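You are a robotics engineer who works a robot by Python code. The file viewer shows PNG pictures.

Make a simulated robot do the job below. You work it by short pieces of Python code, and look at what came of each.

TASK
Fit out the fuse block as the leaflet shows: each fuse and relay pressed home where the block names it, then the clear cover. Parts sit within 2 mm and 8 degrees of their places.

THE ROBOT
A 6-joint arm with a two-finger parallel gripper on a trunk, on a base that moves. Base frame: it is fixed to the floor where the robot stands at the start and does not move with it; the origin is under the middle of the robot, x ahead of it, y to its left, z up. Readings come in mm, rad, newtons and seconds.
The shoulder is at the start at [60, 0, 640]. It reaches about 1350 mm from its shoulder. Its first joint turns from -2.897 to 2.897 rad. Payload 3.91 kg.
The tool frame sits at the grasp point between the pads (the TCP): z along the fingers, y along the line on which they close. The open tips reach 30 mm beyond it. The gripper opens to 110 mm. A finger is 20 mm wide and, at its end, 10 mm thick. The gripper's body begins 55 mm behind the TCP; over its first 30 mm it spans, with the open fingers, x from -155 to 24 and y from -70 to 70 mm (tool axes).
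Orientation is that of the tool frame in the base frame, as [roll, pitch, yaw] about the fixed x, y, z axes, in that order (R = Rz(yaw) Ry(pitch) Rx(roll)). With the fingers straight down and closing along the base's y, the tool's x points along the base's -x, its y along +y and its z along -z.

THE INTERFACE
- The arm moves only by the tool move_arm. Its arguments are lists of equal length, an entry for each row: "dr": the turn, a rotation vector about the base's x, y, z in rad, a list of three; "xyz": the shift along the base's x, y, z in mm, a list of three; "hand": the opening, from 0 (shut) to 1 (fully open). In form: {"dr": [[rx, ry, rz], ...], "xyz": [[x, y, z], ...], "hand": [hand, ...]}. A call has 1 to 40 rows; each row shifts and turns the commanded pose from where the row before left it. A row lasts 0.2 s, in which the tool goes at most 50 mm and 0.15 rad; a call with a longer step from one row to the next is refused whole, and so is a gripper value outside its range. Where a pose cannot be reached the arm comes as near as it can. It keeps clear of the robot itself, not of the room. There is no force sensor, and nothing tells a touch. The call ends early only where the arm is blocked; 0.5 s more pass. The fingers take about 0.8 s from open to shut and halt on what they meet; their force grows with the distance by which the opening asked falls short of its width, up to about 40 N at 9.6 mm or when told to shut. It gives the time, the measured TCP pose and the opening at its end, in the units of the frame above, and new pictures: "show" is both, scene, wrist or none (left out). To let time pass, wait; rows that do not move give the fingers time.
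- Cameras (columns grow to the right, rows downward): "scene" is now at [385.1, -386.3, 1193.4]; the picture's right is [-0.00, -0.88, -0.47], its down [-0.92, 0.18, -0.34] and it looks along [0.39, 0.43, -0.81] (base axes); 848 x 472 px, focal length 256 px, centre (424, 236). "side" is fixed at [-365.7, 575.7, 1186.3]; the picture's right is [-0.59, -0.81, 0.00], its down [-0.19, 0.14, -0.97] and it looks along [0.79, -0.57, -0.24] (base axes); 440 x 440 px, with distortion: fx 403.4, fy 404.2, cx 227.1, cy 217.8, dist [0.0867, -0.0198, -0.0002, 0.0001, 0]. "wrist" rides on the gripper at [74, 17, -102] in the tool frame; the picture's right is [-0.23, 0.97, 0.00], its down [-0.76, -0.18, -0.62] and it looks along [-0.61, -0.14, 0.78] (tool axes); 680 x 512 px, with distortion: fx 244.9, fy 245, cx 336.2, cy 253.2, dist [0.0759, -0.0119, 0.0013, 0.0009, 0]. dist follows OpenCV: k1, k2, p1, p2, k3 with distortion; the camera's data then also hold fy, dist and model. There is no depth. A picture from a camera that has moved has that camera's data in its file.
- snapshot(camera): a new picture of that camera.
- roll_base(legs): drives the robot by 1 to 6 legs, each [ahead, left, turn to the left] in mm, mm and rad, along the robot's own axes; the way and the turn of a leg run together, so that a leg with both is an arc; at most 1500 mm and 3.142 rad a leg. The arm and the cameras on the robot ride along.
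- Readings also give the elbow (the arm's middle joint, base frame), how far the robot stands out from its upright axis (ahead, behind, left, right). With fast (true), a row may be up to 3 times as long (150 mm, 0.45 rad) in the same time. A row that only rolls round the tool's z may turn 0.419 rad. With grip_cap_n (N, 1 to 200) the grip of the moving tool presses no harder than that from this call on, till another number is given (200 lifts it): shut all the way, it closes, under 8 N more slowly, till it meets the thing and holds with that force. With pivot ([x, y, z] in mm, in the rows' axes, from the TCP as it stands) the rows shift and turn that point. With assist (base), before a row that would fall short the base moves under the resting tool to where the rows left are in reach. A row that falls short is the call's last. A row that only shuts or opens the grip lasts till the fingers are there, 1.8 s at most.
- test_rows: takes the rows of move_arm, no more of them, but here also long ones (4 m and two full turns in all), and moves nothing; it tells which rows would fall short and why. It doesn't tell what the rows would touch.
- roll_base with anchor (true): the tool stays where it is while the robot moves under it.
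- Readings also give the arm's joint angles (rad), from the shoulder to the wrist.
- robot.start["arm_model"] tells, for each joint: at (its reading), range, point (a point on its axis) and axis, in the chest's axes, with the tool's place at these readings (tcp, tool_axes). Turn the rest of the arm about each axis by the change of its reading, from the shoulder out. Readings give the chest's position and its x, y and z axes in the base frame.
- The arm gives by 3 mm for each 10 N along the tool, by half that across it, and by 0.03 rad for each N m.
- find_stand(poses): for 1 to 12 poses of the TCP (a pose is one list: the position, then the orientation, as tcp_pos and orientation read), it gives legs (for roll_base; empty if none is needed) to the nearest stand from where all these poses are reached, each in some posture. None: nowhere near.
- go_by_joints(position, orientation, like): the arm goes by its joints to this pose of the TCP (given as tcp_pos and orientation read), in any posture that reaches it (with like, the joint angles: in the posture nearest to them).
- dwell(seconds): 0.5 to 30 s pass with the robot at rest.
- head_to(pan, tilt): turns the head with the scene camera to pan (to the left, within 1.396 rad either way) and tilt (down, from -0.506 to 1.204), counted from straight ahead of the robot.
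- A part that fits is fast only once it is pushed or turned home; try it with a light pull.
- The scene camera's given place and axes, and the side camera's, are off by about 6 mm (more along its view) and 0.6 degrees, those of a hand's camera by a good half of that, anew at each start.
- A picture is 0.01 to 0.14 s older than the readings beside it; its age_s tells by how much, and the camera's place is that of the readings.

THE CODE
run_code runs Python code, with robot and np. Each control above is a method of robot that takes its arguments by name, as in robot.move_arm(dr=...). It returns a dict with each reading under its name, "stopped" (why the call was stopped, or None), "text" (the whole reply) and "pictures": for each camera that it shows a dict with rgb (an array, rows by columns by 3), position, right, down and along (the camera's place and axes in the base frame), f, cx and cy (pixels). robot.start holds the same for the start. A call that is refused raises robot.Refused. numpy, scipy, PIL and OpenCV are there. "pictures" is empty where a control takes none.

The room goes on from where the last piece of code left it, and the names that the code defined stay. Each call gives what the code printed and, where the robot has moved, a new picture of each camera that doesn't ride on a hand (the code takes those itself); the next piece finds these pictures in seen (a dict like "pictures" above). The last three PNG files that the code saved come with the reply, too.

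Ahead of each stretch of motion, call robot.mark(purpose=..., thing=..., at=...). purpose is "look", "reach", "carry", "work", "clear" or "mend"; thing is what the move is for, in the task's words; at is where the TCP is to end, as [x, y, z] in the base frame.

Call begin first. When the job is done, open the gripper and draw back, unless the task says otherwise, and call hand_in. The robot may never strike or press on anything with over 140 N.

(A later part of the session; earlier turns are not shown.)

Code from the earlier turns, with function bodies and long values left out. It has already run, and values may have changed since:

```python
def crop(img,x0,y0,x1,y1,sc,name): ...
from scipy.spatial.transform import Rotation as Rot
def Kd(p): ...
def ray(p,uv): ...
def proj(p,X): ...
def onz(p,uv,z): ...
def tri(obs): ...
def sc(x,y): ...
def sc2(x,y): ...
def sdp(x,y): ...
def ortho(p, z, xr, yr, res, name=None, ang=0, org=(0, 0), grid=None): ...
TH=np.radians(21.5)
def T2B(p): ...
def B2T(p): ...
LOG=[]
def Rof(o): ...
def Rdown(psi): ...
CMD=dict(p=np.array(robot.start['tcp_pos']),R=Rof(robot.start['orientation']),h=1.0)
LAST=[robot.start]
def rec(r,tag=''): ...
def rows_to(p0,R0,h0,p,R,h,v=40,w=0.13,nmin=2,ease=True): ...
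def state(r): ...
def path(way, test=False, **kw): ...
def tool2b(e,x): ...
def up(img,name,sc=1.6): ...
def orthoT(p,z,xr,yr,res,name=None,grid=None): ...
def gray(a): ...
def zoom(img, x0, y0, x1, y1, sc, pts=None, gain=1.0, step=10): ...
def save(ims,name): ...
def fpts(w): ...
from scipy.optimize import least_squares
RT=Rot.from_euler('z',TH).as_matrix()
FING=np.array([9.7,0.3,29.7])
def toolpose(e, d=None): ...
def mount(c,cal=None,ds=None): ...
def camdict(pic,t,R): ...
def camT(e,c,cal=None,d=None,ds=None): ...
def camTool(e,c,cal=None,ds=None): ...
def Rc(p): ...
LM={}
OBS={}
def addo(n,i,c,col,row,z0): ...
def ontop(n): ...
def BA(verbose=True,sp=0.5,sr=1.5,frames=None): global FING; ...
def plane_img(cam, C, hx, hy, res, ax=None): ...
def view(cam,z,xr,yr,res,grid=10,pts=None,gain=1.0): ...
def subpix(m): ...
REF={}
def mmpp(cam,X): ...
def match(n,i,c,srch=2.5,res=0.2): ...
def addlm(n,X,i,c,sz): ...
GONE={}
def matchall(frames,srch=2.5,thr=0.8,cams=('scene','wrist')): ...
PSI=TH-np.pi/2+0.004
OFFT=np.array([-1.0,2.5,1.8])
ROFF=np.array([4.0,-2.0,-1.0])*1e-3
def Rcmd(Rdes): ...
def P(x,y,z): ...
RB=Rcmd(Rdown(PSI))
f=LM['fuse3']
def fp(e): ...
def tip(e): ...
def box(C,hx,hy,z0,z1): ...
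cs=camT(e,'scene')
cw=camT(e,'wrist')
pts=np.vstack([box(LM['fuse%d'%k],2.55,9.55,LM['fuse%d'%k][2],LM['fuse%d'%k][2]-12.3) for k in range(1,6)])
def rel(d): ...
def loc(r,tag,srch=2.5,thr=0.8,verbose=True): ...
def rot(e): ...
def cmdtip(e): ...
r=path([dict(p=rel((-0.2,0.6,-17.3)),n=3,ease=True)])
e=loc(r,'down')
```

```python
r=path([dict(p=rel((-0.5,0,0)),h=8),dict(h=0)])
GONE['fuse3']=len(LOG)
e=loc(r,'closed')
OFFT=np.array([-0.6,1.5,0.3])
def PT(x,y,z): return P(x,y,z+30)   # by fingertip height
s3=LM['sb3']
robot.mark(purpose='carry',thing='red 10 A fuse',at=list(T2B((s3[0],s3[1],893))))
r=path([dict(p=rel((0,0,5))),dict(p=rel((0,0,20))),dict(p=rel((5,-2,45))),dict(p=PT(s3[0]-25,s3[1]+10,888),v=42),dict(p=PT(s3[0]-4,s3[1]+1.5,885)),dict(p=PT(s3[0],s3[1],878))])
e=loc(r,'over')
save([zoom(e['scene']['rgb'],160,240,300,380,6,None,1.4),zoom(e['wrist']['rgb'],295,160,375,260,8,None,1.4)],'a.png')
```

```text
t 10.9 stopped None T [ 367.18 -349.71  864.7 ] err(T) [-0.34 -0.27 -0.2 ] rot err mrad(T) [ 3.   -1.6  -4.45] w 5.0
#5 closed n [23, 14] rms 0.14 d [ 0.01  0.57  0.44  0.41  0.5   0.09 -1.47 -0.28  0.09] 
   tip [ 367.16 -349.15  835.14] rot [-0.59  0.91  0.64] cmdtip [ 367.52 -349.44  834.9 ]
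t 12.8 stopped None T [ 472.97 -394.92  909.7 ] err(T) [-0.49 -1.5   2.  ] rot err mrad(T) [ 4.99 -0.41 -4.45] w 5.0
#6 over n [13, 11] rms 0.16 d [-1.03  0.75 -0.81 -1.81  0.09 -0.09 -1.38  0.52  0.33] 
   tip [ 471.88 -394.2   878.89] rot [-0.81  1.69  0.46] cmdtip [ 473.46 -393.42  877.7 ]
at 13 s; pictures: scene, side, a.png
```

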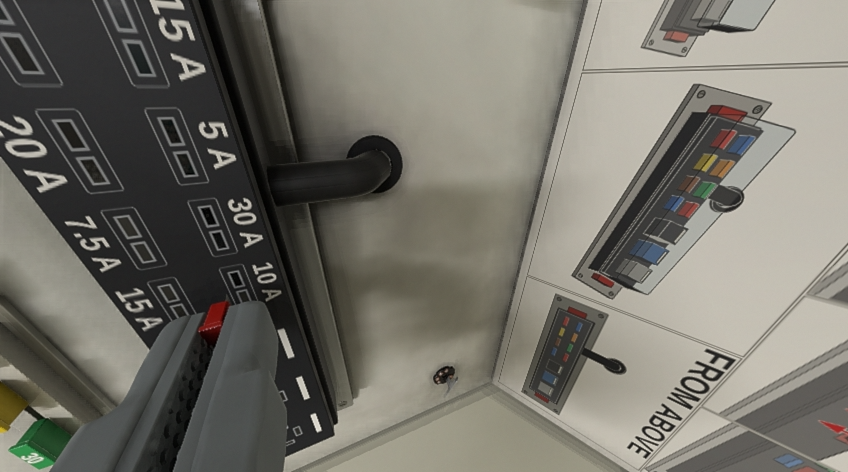

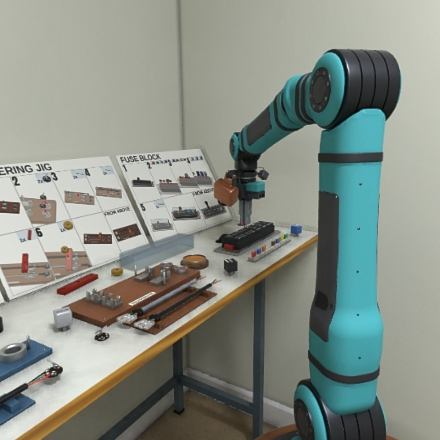

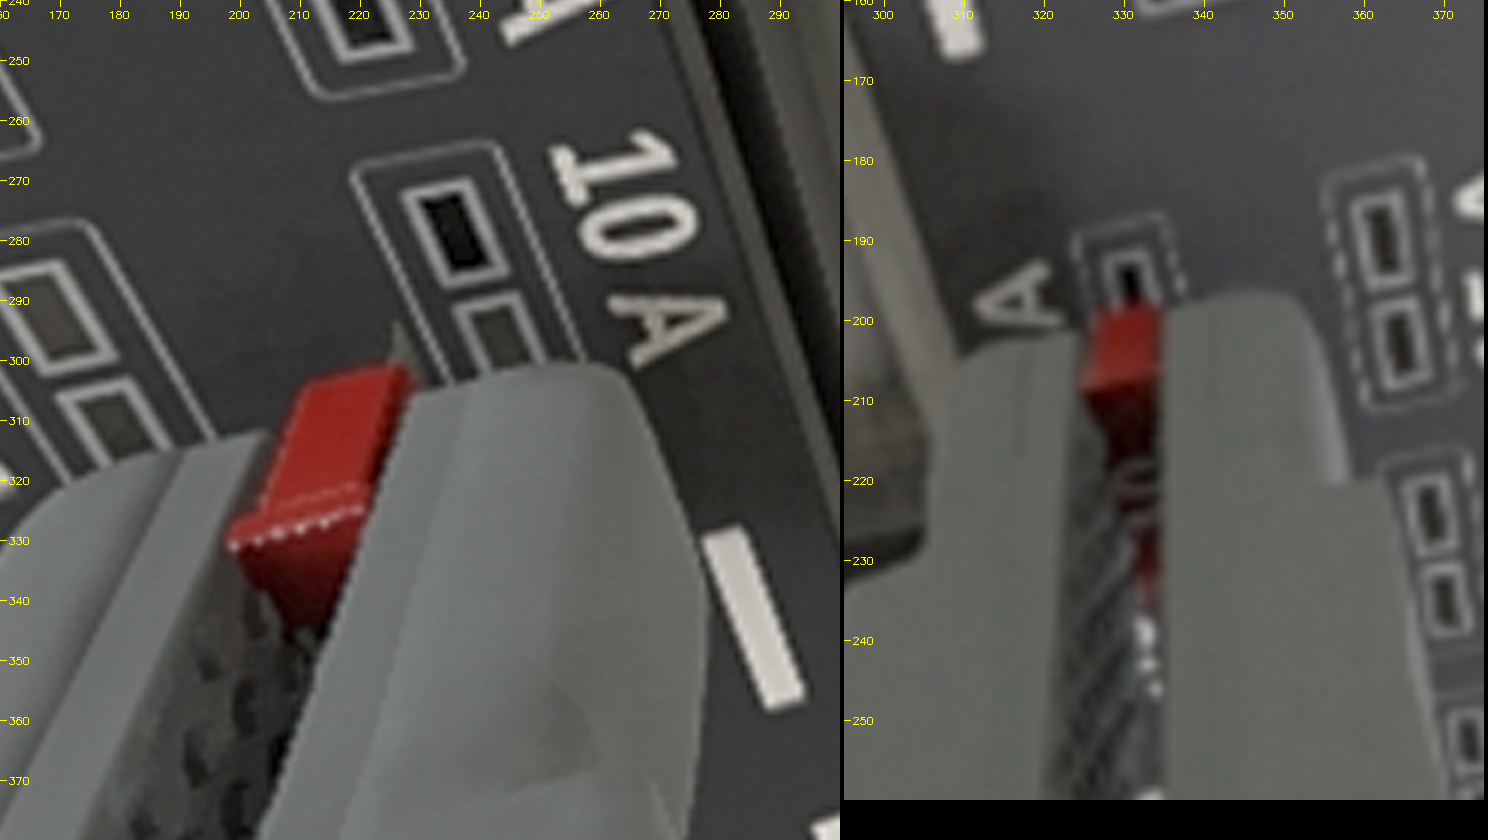

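```python
e=LOG[6];cs=camT(e,'scene');cw=camT(e,'wrist')
zt=np.mean([LM[n][2] for n in LM if ontop(n)])
save([view(cs,zt,(434,490),(-410,-325),0.12,grid=5,pts=[LM[n] for n in LM if n[:2] in('sb','sf')],gain=1.4),view(cw,zt,(434,490),(-480,-380),0.14,grid=5,pts=[LM[n] for n in LM if n[:2] in('sb','sf')],gain=1.4)],'a.png')
def fusemodel(ox=0,oy=0,ztop=21.0):
    pts=[[ox+a*9.55,oy+b*2.75,ztop] for a in(-1,1) for b in(-1,1)]+[[ox+a*9.3,oy+b*2.1,ztop+12.2] for a in(-1,1) for b in(-1,1)]+[[ox+x,oy,ztop+12.2+6.5] for x in(-7.3,-2.1,2.1,7.3)]
    return np.array(pts)
save([zoom(e['scene']['rgb'],185,280,250,350,12,proj(camTool(e,'scene'),np.vstack([fusemodel(),fp(e)])),1.5),zoom(e['wrist']['rgb'],315,185,350,245,14,proj(camTool(e,'wrist'),np.vstack([fusemodel(),fp(e)])),1.5)],'b.png')
save([zoom(LOG[i]['scene']['rgb'],130,200,290,380,4.5,None,1.3) for i in(4,5)],'c.png')
```

```text
at 13 s; pictures: a.png, b.png, c.png
```

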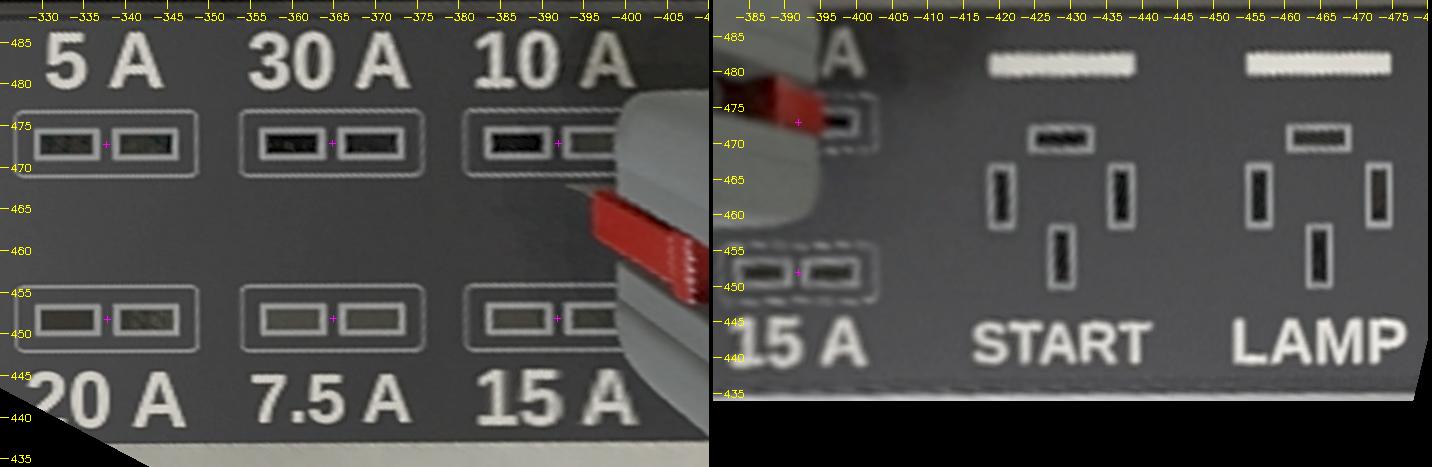

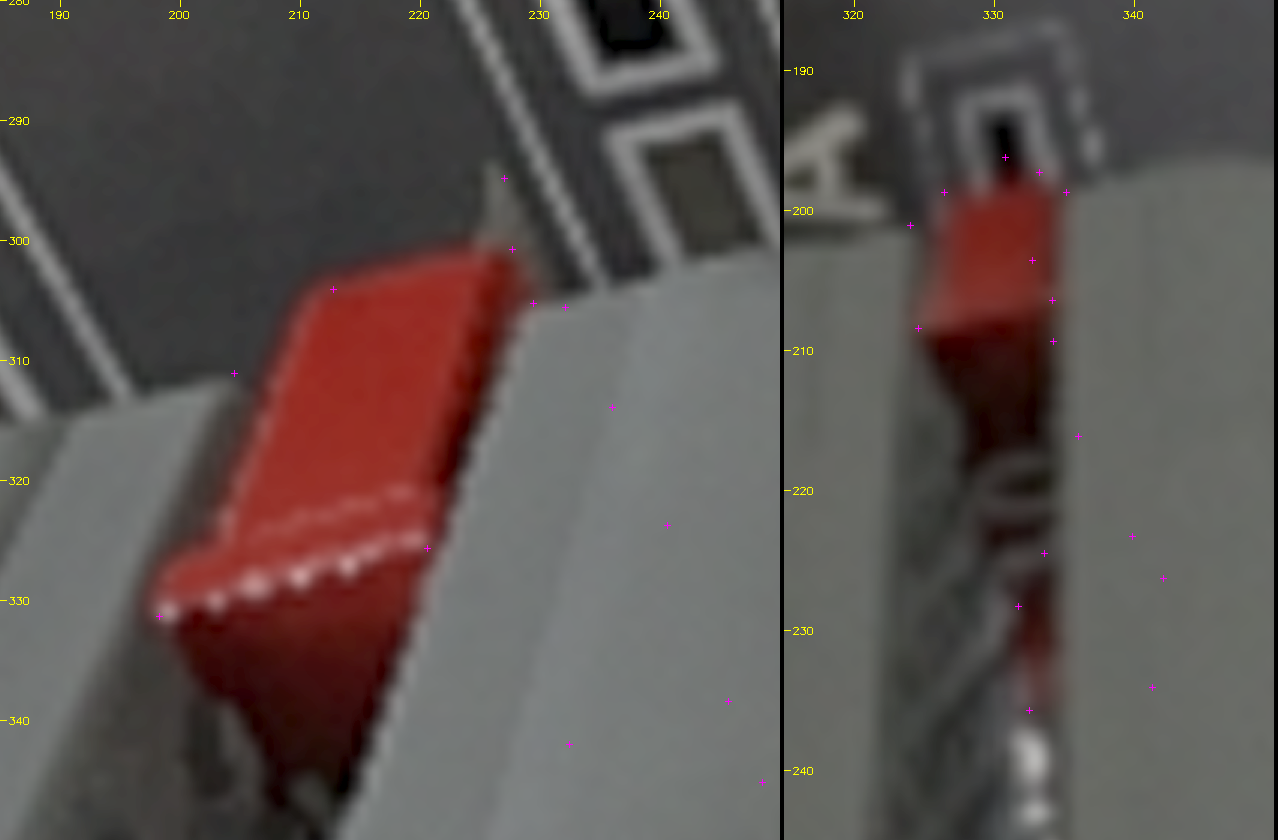

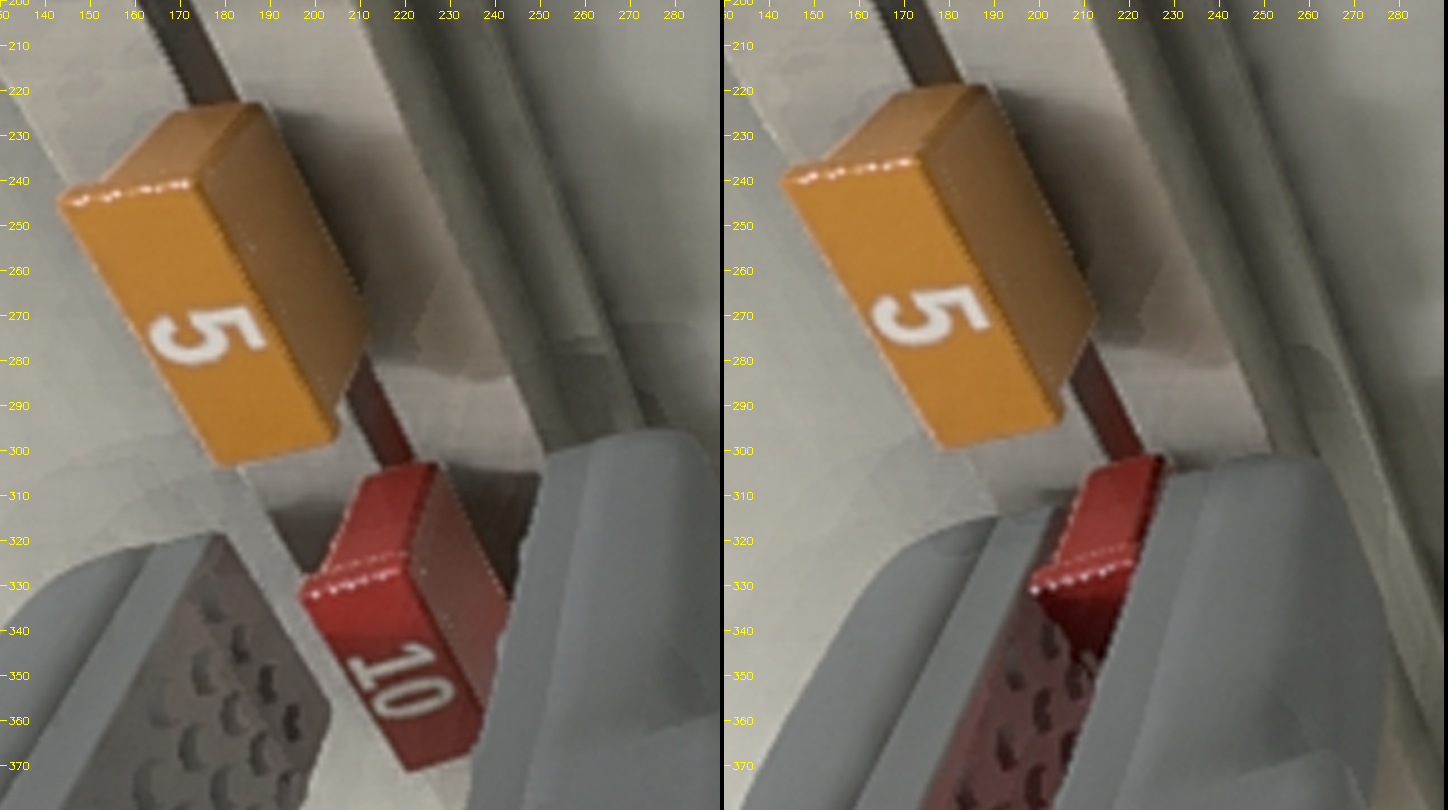

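```python
for n in ['sb1','sb2','sf1','sf2','lb1','lb2','lb3','lf2','lf3']: pass
matchall([6],srch=1.5,thr=0.85);BA(verbose=False)
print({n:LM[n] for n in LM if n[:2] in('sb','sf')})
e=LOG[6];d=np.r_[LM['sb3'][:2],871.1]-tip(e);print(d)
r=path([dict(p=rel(d),n=2)])
e=loc(r,'near')
print('off',tip(e)-LM['sb3'])
save([zoom(e['scene']['rgb'],185,260,270,350,9,None,1.5),zoom(e['wrist']['rgb'],310,175,355,235,13,None,1.5)],'a.png')
```

```text
{'sb0': array([ 472.87, -311.17,  859.48]), 'sf0': array([ 451.82, -311.23,  859.48]), 'sb1': array([ 472.95, -338.27,  859.53]), 'sf1': array([ 451.84, -338.3 ,  859.59]), 'sb2': array([ 473.02, -365.35,  859.55]), 'sf2': array([ 451.94, -365.38,  859.61]), 'sb3': array([ 473.04, -392.48,  859.57]), 'sf3': array([ 452.05, -392.39,  859.61])}
[ 0.94  2.36 -8.04]
t 13.7 stopped None T [ 473.04 -390.11  901.6 ] err(T) [-1.36  0.95  1.94] rot err mrad(T) [ 3.   -1.6  -4.45] w 5.0
#7 near n [11, 12] rms 0.09 d [ 0.63 -1.02 -0.79  0.6   1.49 -0.16 -0.85  0.52  0.05] 
   tip [ 473.62 -391.14  870.81] rot [-0.4   1.89  0.39] cmdtip [ 474.4  -391.06  869.66]
off [ 0.57  1.33 11.24]
at 14 s; pictures: scene, side, a.png
```

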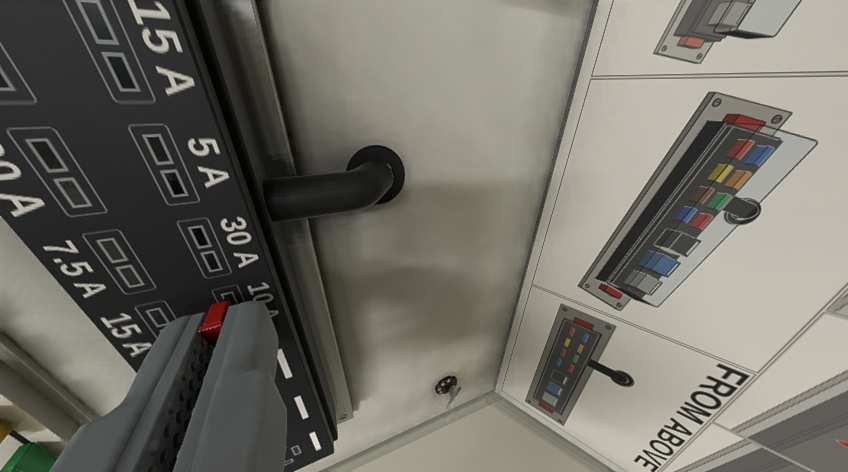

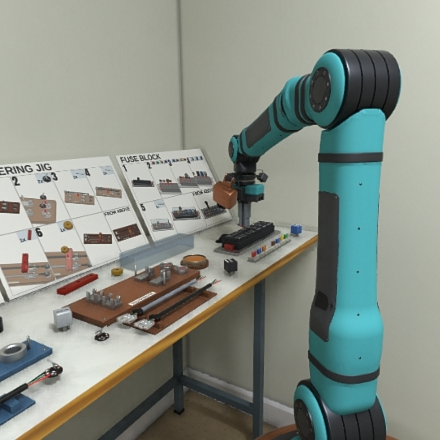

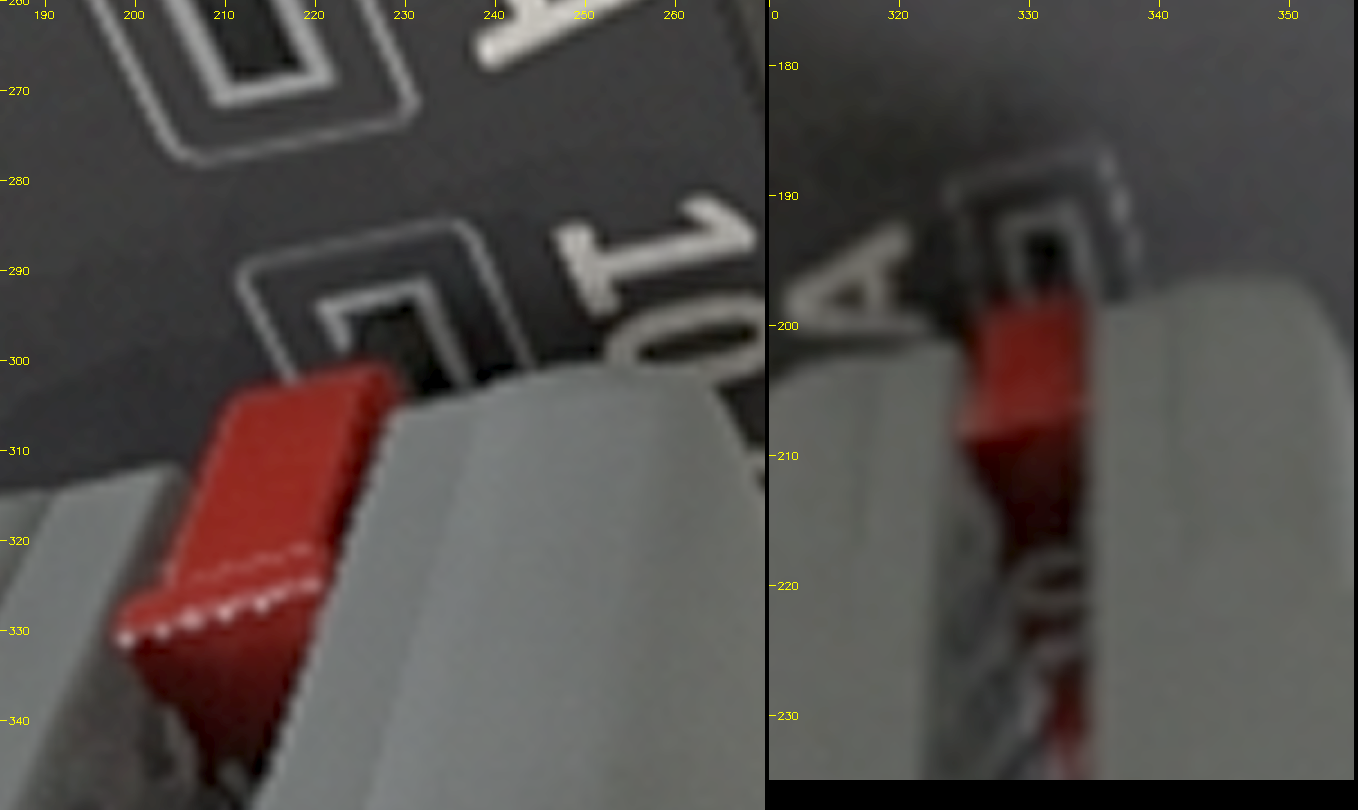

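```python
e=loc(LAST[0],'again')
print('off',tip(e)-LM['sb3'],e['scene']['age_s'],e['wrist']['age_s'])
for i,e in enumerate(LOG[2:],2): print(i,e['tag'],'act-cmd',tip(e)-cmdtip(e),'read-cmd',B2T(e['p']-e['cp']),e['q'],rot(e))
```

```text
#8 again n [11, 11] rms 0.09 d [ 0.63 -1.02 -0.79  0.6   1.44 -0.17 -0.84  0.51  0.05] 
   tip [ 473.61 -391.14  870.81] rot [-0.4   1.85  0.38] cmdtip [ 474.4  -391.06  869.66]
off [ 0.57  1.33 11.24] 0.022 0.039
2 way2 act-cmd [-1.01  1.95  2.01] read-cmd [-0.74  2.46  1.8 ] [0.372, -0.23, 0.0, 1.948, 0.003, 1.422, -2.32] [ 3.94 -0.94  0.61]
3 hover act-cmd [-0.95  0.92  0.37] read-cmd [-1.21  0.72  0.4 ] [0.435, -0.216, 0.0, 2.128, 0.0, 1.225, -2.381] [-0.98 -0.37  0.66]
4 down act-cmd [-0.3   1.02  0.15] read-cmd [-0.67 -0.12  0.3 ] [0.433, -0.208, 0.0, 2.154, -0.002, 1.192, -2.379] [-1.56 -0.2   0.9 ]
5 closed act-cmd [-0.23 -0.21  0.16] read-cmd [-0.34 -0.27 -0.2 ] [0.436, -0.206, 0.0, 2.152, -0.002, 1.194, -2.382] [-0.29  0.91  0.66]
6 over act-cmd [-1.36 -1.42  1.44] read-cmd [-0.49 -1.5   2.  ] [0.356, -0.045, 0.0, 1.916, -0.002, 1.269, -2.302] [-0.11  1.43  0.5 ]
7 near act-cmd [-0.78 -0.08  1.15] read-cmd [-1.36  0.95  1.94] [0.349, -0.045, 0.0, 1.93, 0.0, 1.253, -2.295] [-0.4   1.89  0.39]
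8 again act-cmd [-0.78 -0.08  1.16] read-cmd [-1.36  0.95  1.94] [0.349, -0.045, 0.0, 1.93, 0.0, 1.253, -2.295] [-0.4   1.85  0.38]
at 14 s; pictures: none, as the robot has not moved
```

```python
r=path([dict(p=rel((-0.45,-1.1,-0.6)),n=1)])
e=loc(r,'near2')
print('off',tip(e)-LM['sb3'],'act-cmd',tip(e)-cmdtip(e))
```

```text
t 14.0 stopped None T [ 473.13 -390.15  901.5 ] err(T) [-0.82  2.01  2.44] rot err mrad(T) [ 5.   -1.59 -2.45] w 5.0
#9 near2 n [11, 11] rms 0.09 d [ 0.47 -1.05 -0.72 -1.15  1.27 -1.92 -0.56  0.36  0.1 ] 
   tip [ 473.56 -391.2   870.78] rot [-0.15  1.68  0.63] cmdtip [ 473.95 -392.16  869.06]
off [ 0.51  1.28 11.21] act-cmd [-0.39  0.96  1.73]
at 14 s; pictures: scene, side
```

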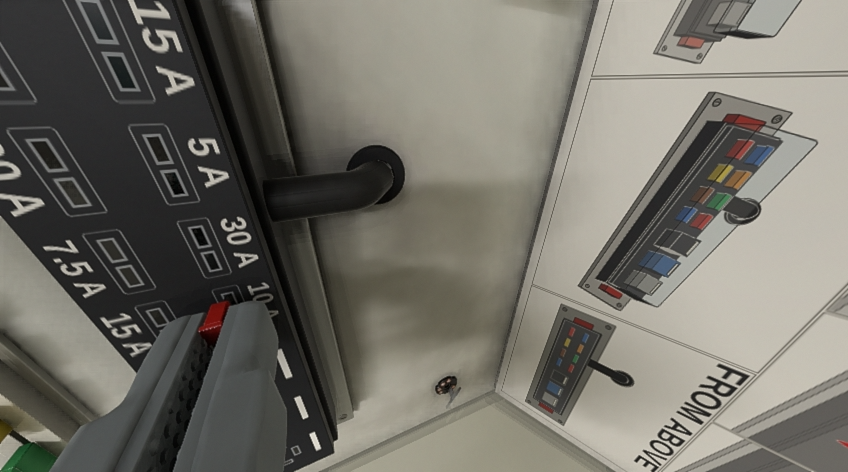

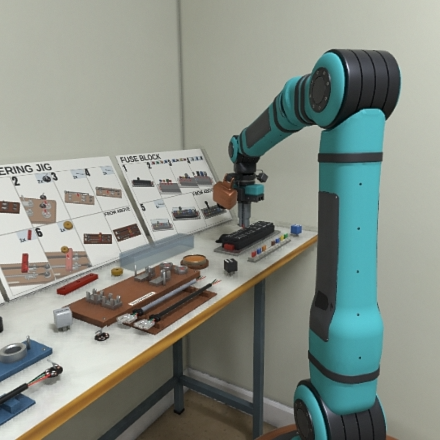

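```python
import time
time.sleep(0.5)
e=loc(LAST[0],'again')
print('off',tip(e)-LM['sb3'],'act-cmd',tip(e)-cmdtip(e))
```

```text
#10 again n [11, 11] rms 0.09 d [ 0.47 -1.05 -0.72 -1.15  1.29 -1.92 -0.56  0.37  0.1 ] 
   tip [ 473.55 -391.2   870.78] rot [-0.15  1.7   0.63] cmdtip [ 473.95 -392.16  869.06]
off [ 0.51  1.28 11.21] act-cmd [-0.39  0.96  1.73]
at 14 s; pictures: none, as the robot has not moved
```

```python
r=robot.dwell(seconds=0.5);state(r)
e=loc(r,'dwell')
print('off',tip(e)-LM['sb3'],'act-cmd',tip(e)-cmdtip(e))
```

```text
t 14.5 stopped None T [ 471.92 -392.14  901.5 ] err(T) [-2.03  0.02  2.44] rot err mrad(T) [ 3.   -3.6  -4.44] w 5.0
#11 dwell n [11, 11] rms 0.09 d [ 1.61  0.29 -0.85  0.56  1.73 -0.12 -0.6   0.36  0.01] 
   tip [ 473.52 -391.87  870.65] rot [-0.44  0.14  0.44] cmdtip [ 473.95 -392.16  869.06]
off [ 0.48  0.61 11.08] act-cmd [-0.43  0.29  1.59]
at 15 s; pictures: scene, side
```

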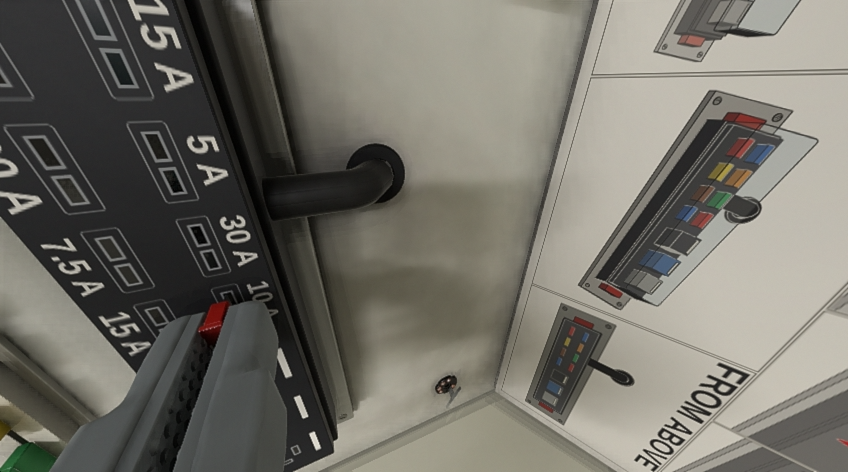

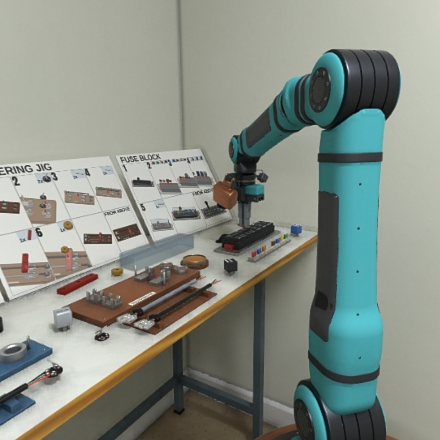

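```python
robot.mark(purpose='work',thing='red 10 A fuse',at=list(T2B((473,-392.5,892.7))))
r=path([dict(p=rel((-0.4,-0.5,-0.3))),dict(p=rel((-0.4,-0.5,-4.5)),n=3),dict(n=1)])
e=loc(r,'in')
print('off',tip(e)-LM['sb3'],'act-cmd',tip(e)-cmdtip(e))
def handview(e,name='a.png'):
    save([zoom(e['scene']['rgb'],185,270,260,350,9,proj(camTool(e,'scene'),fusemodel()[[0,1,4,5,8]]),1.5),zoom(e['wrist']['rgb'],310,180,355,235,13,proj(camTool(e,'wrist'),fusemodel()[[2,3,6,7]]),1.5)],name)
handview(e)
```

```text
t 15.6 stopped None T [ 472.77 -392.7   897.9 ] err(T) [-0.77 -0.04  3.34] rot err mrad(T) [ 1.01 -5.61 -2.43] w 4.9
#12 in n [10, 11] rms 0.10 d [ 0.35  0.66  0.38  0.92  2.06 -1.63 -0.63  0.44  0.06] 
   tip [ 473.17 -392.1   868.28] rot [-2.07 -1.53  0.93] cmdtip [ 473.55 -392.66  864.56]
off [0.13 0.38 8.71] act-cmd [-0.37  0.57  3.72]
at 16 s; pictures: scene, side, a.png
```

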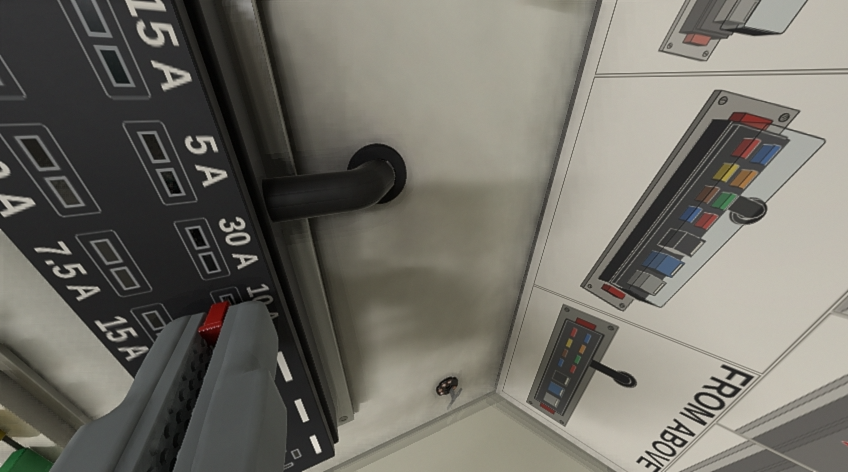

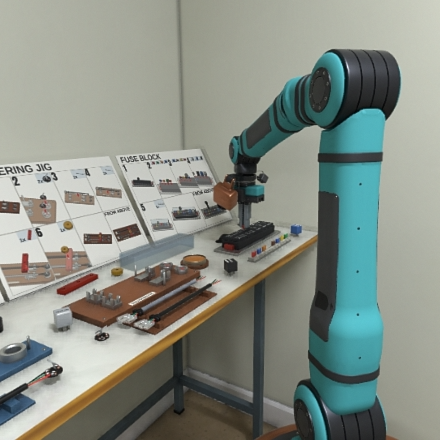

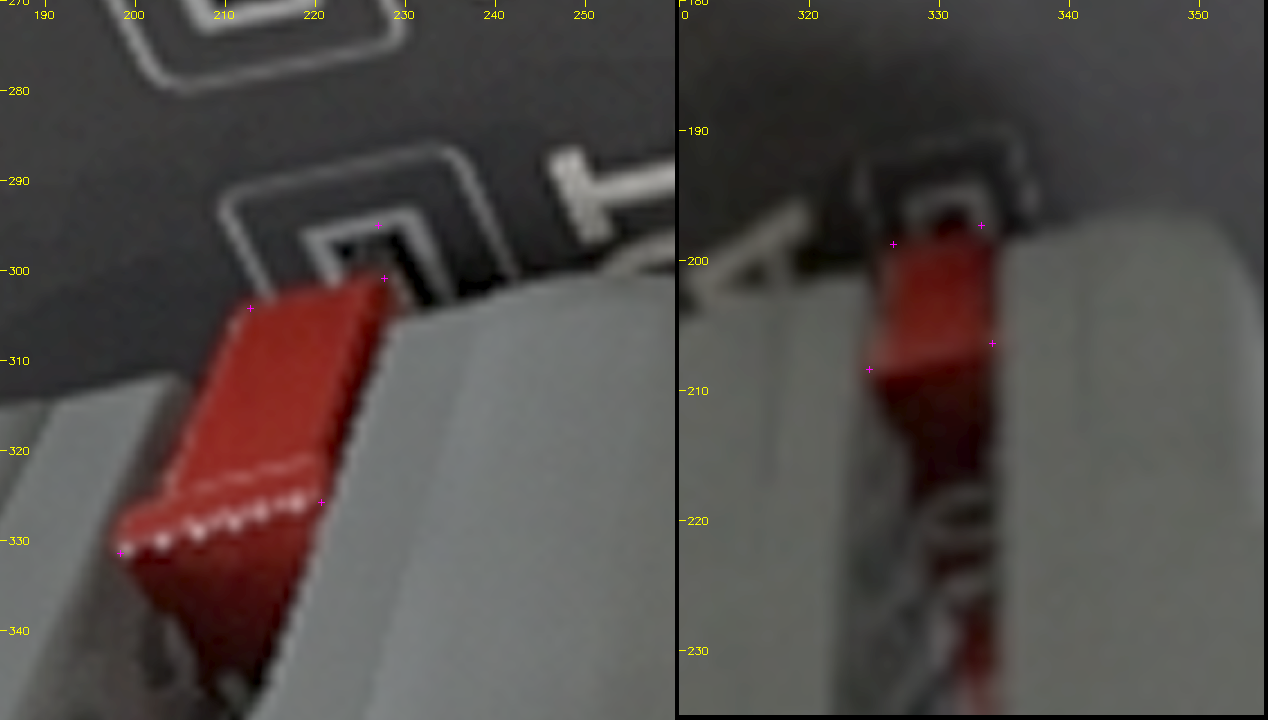

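```python
r=path([dict(p=rel((0,0,-6)),n=4),dict(n=1)])
e=loc(r,'press')
print('off',tip(e)-LM['sb3'],'act-cmd',tip(e)-cmdtip(e))
handview(e)
```

```text
t 16.8 stopped None T [ 471.32 -392.02  893.7 ] err(T) [-2.23  0.64  5.14] rot err mrad(T) [ 2.   -1.42 -3.45] w 4.9
#13 press n [9, 11] rms 0.10 d [ 1.95 -0.2  -0.89 -0.39  2.   -0.65 -0.63  0.71  0.17] 
   tip [ 473.2  -392.29  862.81] rot [-2.39  2.59  0.9 ] cmdtip [ 473.55 -392.66  858.56]
off [0.16 0.19 3.24] act-cmd [-0.35  0.37  4.25]
at 17 s; pictures: scene, side, a.png
```

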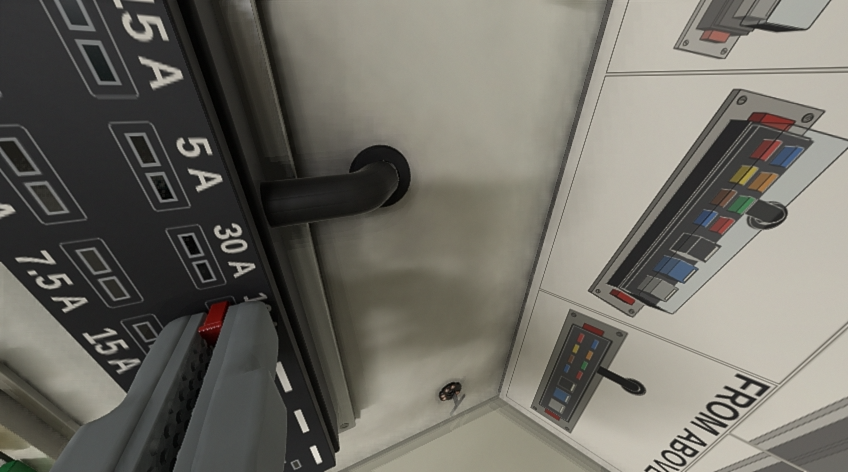

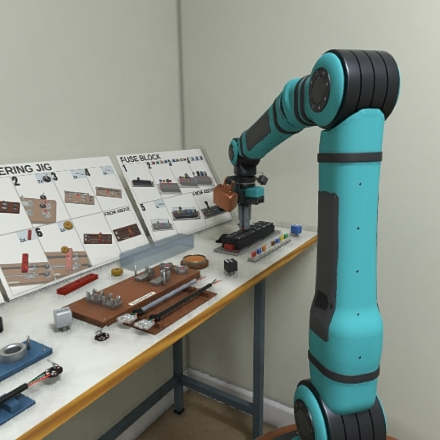

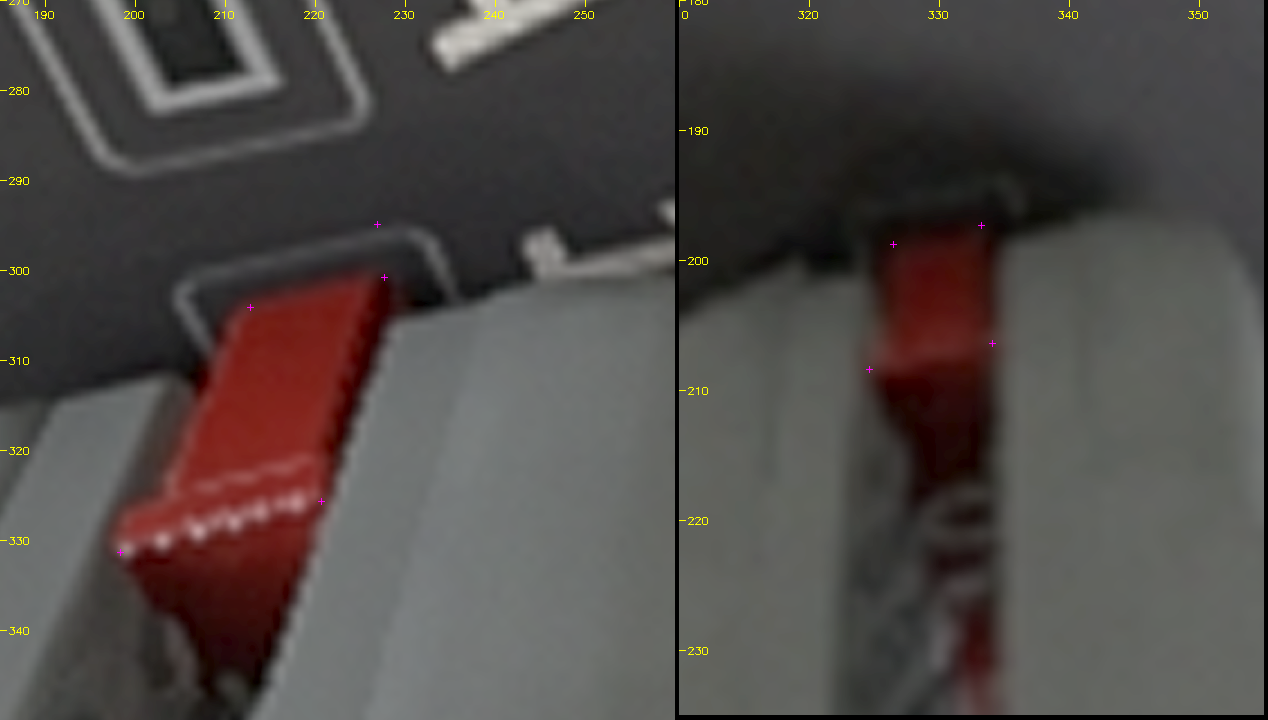

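```python
r=path([dict(p=rel((0,0,-4.5)),n=2),dict(n=1)])
e=loc(r,'press2')
print('off',tip(e)-LM['sb3'],'act-cmd',tip(e)-cmdtip(e))
handview(e)
```

```text
t 17.5 stopped None T [ 471.19 -392.07  893.5 ] err(T) [-2.36  0.59  9.44] rot err mrad(T) [ 3.01 -5.6  -3.44] w 4.9
#14 press2 n [9, 11] rms 0.11 d [ 1.94 -0.16 -0.88 -1.31  2.52 -0.24 -0.57  0.67  0.17] 
   tip [ 473.16 -392.3   862.62] rot [-2.3  -1.07  1.31] cmdtip [ 473.55 -392.66  854.06]
off [0.12 0.18 3.05] act-cmd [-0.39  0.36  8.56]
at 18 s; pictures: scene, side, a.png
```

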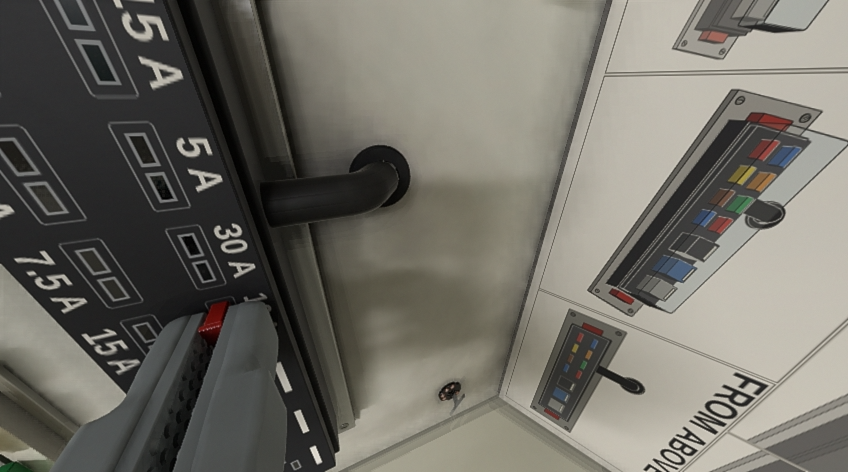

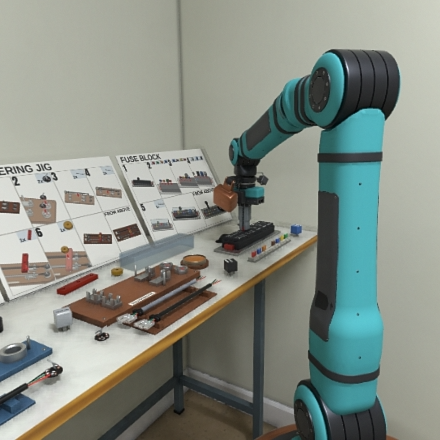

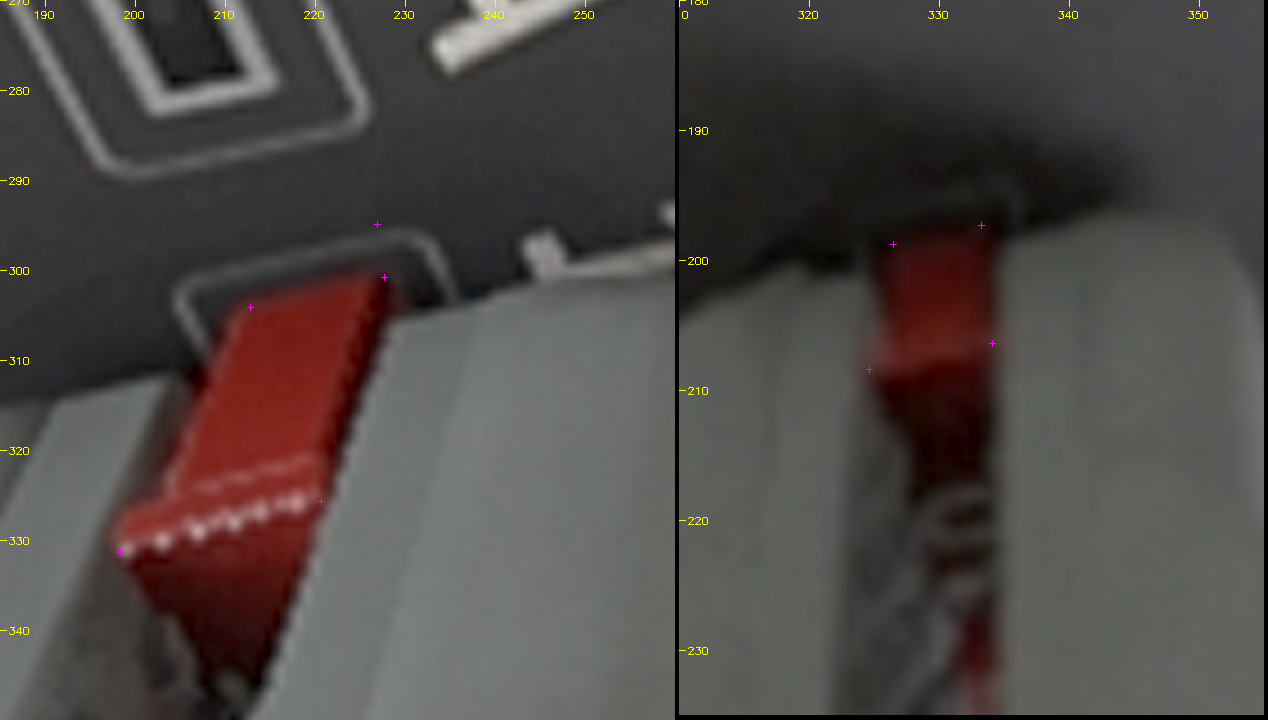

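```python
r=path([dict(p=rel((0,0,9.6)),n=2),dict(n=1)])
e=loc(r,'pull')
print('off',tip(e)-LM['sb3'],'act-cmd',tip(e)-cmdtip(e))
```

```text
t 18.2 stopped None T [ 471.38 -392.15  893.5 ] err(T) [-2.17  0.51 -0.16] rot err mrad(T) [ 5.99 -0.41 -3.45] w 4.9
#15 pull n [9, 10] rms 0.09 d [ 1.91 -0.21 -0.9  -0.61  1.5  -0.52 -0.72  0.77  0.1 ] 
   tip [ 473.2  -392.31  862.6 ] rot [1.39 3.09 1.03] cmdtip [ 473.55 -392.66  863.66]
off [0.16 0.17 3.03] act-cmd [-0.35  0.35 -1.06]
at 18 s; pictures: scene, side
```

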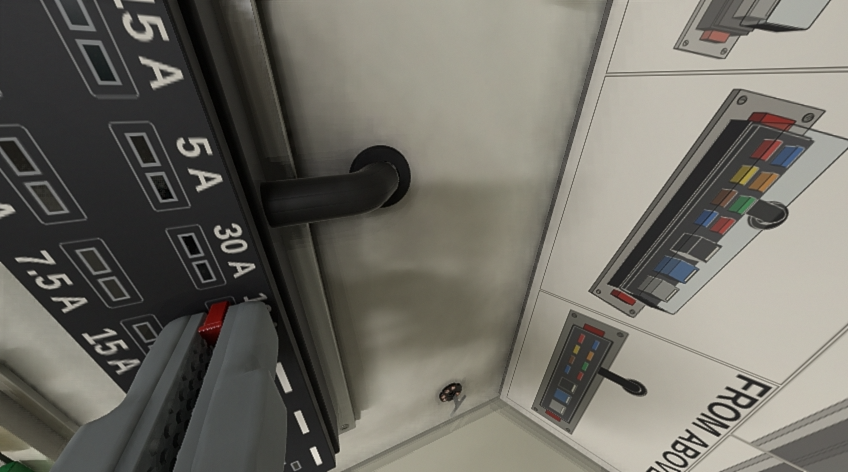

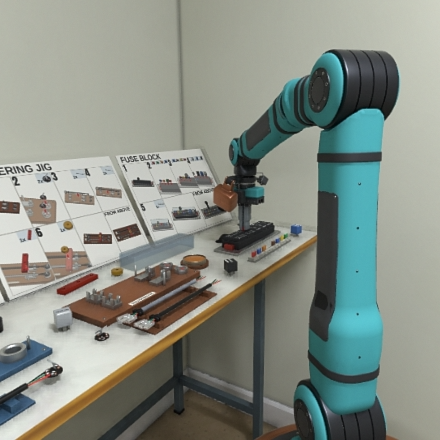

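```python
GONE['sb3']=13
def leave_and_hover(name,fk,hopen=13,zhover=849.5):
    f=LM[fk];c=B2T(CMD['p'])
    robot.mark(purpose='clear',thing=HELD[0],at=list(CMD['p']+[0,0,20]))
    path([dict(h=hopen)])
    robot.mark(purpose='reach',thing=name,at=list(T2B((f[0],f[1],865))))
    tgt=np.array([f[0],f[1]])-OFFT[:2];u=tgt-c[:2]
    way=[dict(p=rel((0,0,7))),dict(p=rel((0,0,19))),dict(p=T2B((*(c[:2]+.2*u),c[2]+25)),h=16,v=45),dict(p=T2B((*(c[:2]+.75*u),c[2]+16)),v=45),
         dict(p=T2B((*(c[:2]+.96*u),zhover+30+13)),v=45),dict(p=T2B((*tgt,zhover+30+3))),dict(p=T2B((*tgt,zhover+30-OFFT[2])))]
    r=path(way);e=loc(r,'hover '+fk);print('off',tip(e)-f,'act-cmd',tip(e)-cmdtip(e));return e
HELD=['red 10 A fuse'];OFFT=np.array([-0.5,0.5,0.3])
e=leave_and_hover('green 30 A fuse','fuse7')
def rackview(e,fk,name='a.png'):
    X=LM[fk];pts=box(X,2.75,9.55,X[2],X[2])
    save([zoom(e['scene']['rgb'],160,255,290,375,6,proj(camT(e,'scene'),pts),1.3),zoom(e['wrist']['rgb'],300,175,365,245,10,proj(camT(e,'wrist'),pts),1.3)],name)
rackview(e,'fuse7');up(e['wrist']['rgb'][:300],'b.png',2)
```

```text
t 19.0 stopped None T [ 470.65 -392.08  893.7 ] err(T) [-2.89  0.58  0.04] rot err mrad(T) [ 6.   -2.59 -3.45] w 12.7
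t 21.0 stopped None T [ 367.04 -467.12  880.5 ] err(T) [-1.11  1.69  1.3 ] rot err mrad(T) [ 8.   -2.58 -3.45] w 16.1
#16 hover fuse7 n [11, 8] rms 0.19 d [-0.2  -0.88  0.7  -2.3   0.85 -0.62 -0.89  0.36  0.07] 
   tip [ 366.83 -467.95  851.2 ] rot [1.7  0.26 0.93] cmdtip [ 368.15 -468.81  849.2 ]
off [-0.82  0.35  7.06] act-cmd [-1.32  0.85  2.  ]
at 21 s; pictures: scene, side, a.png, b.png
```

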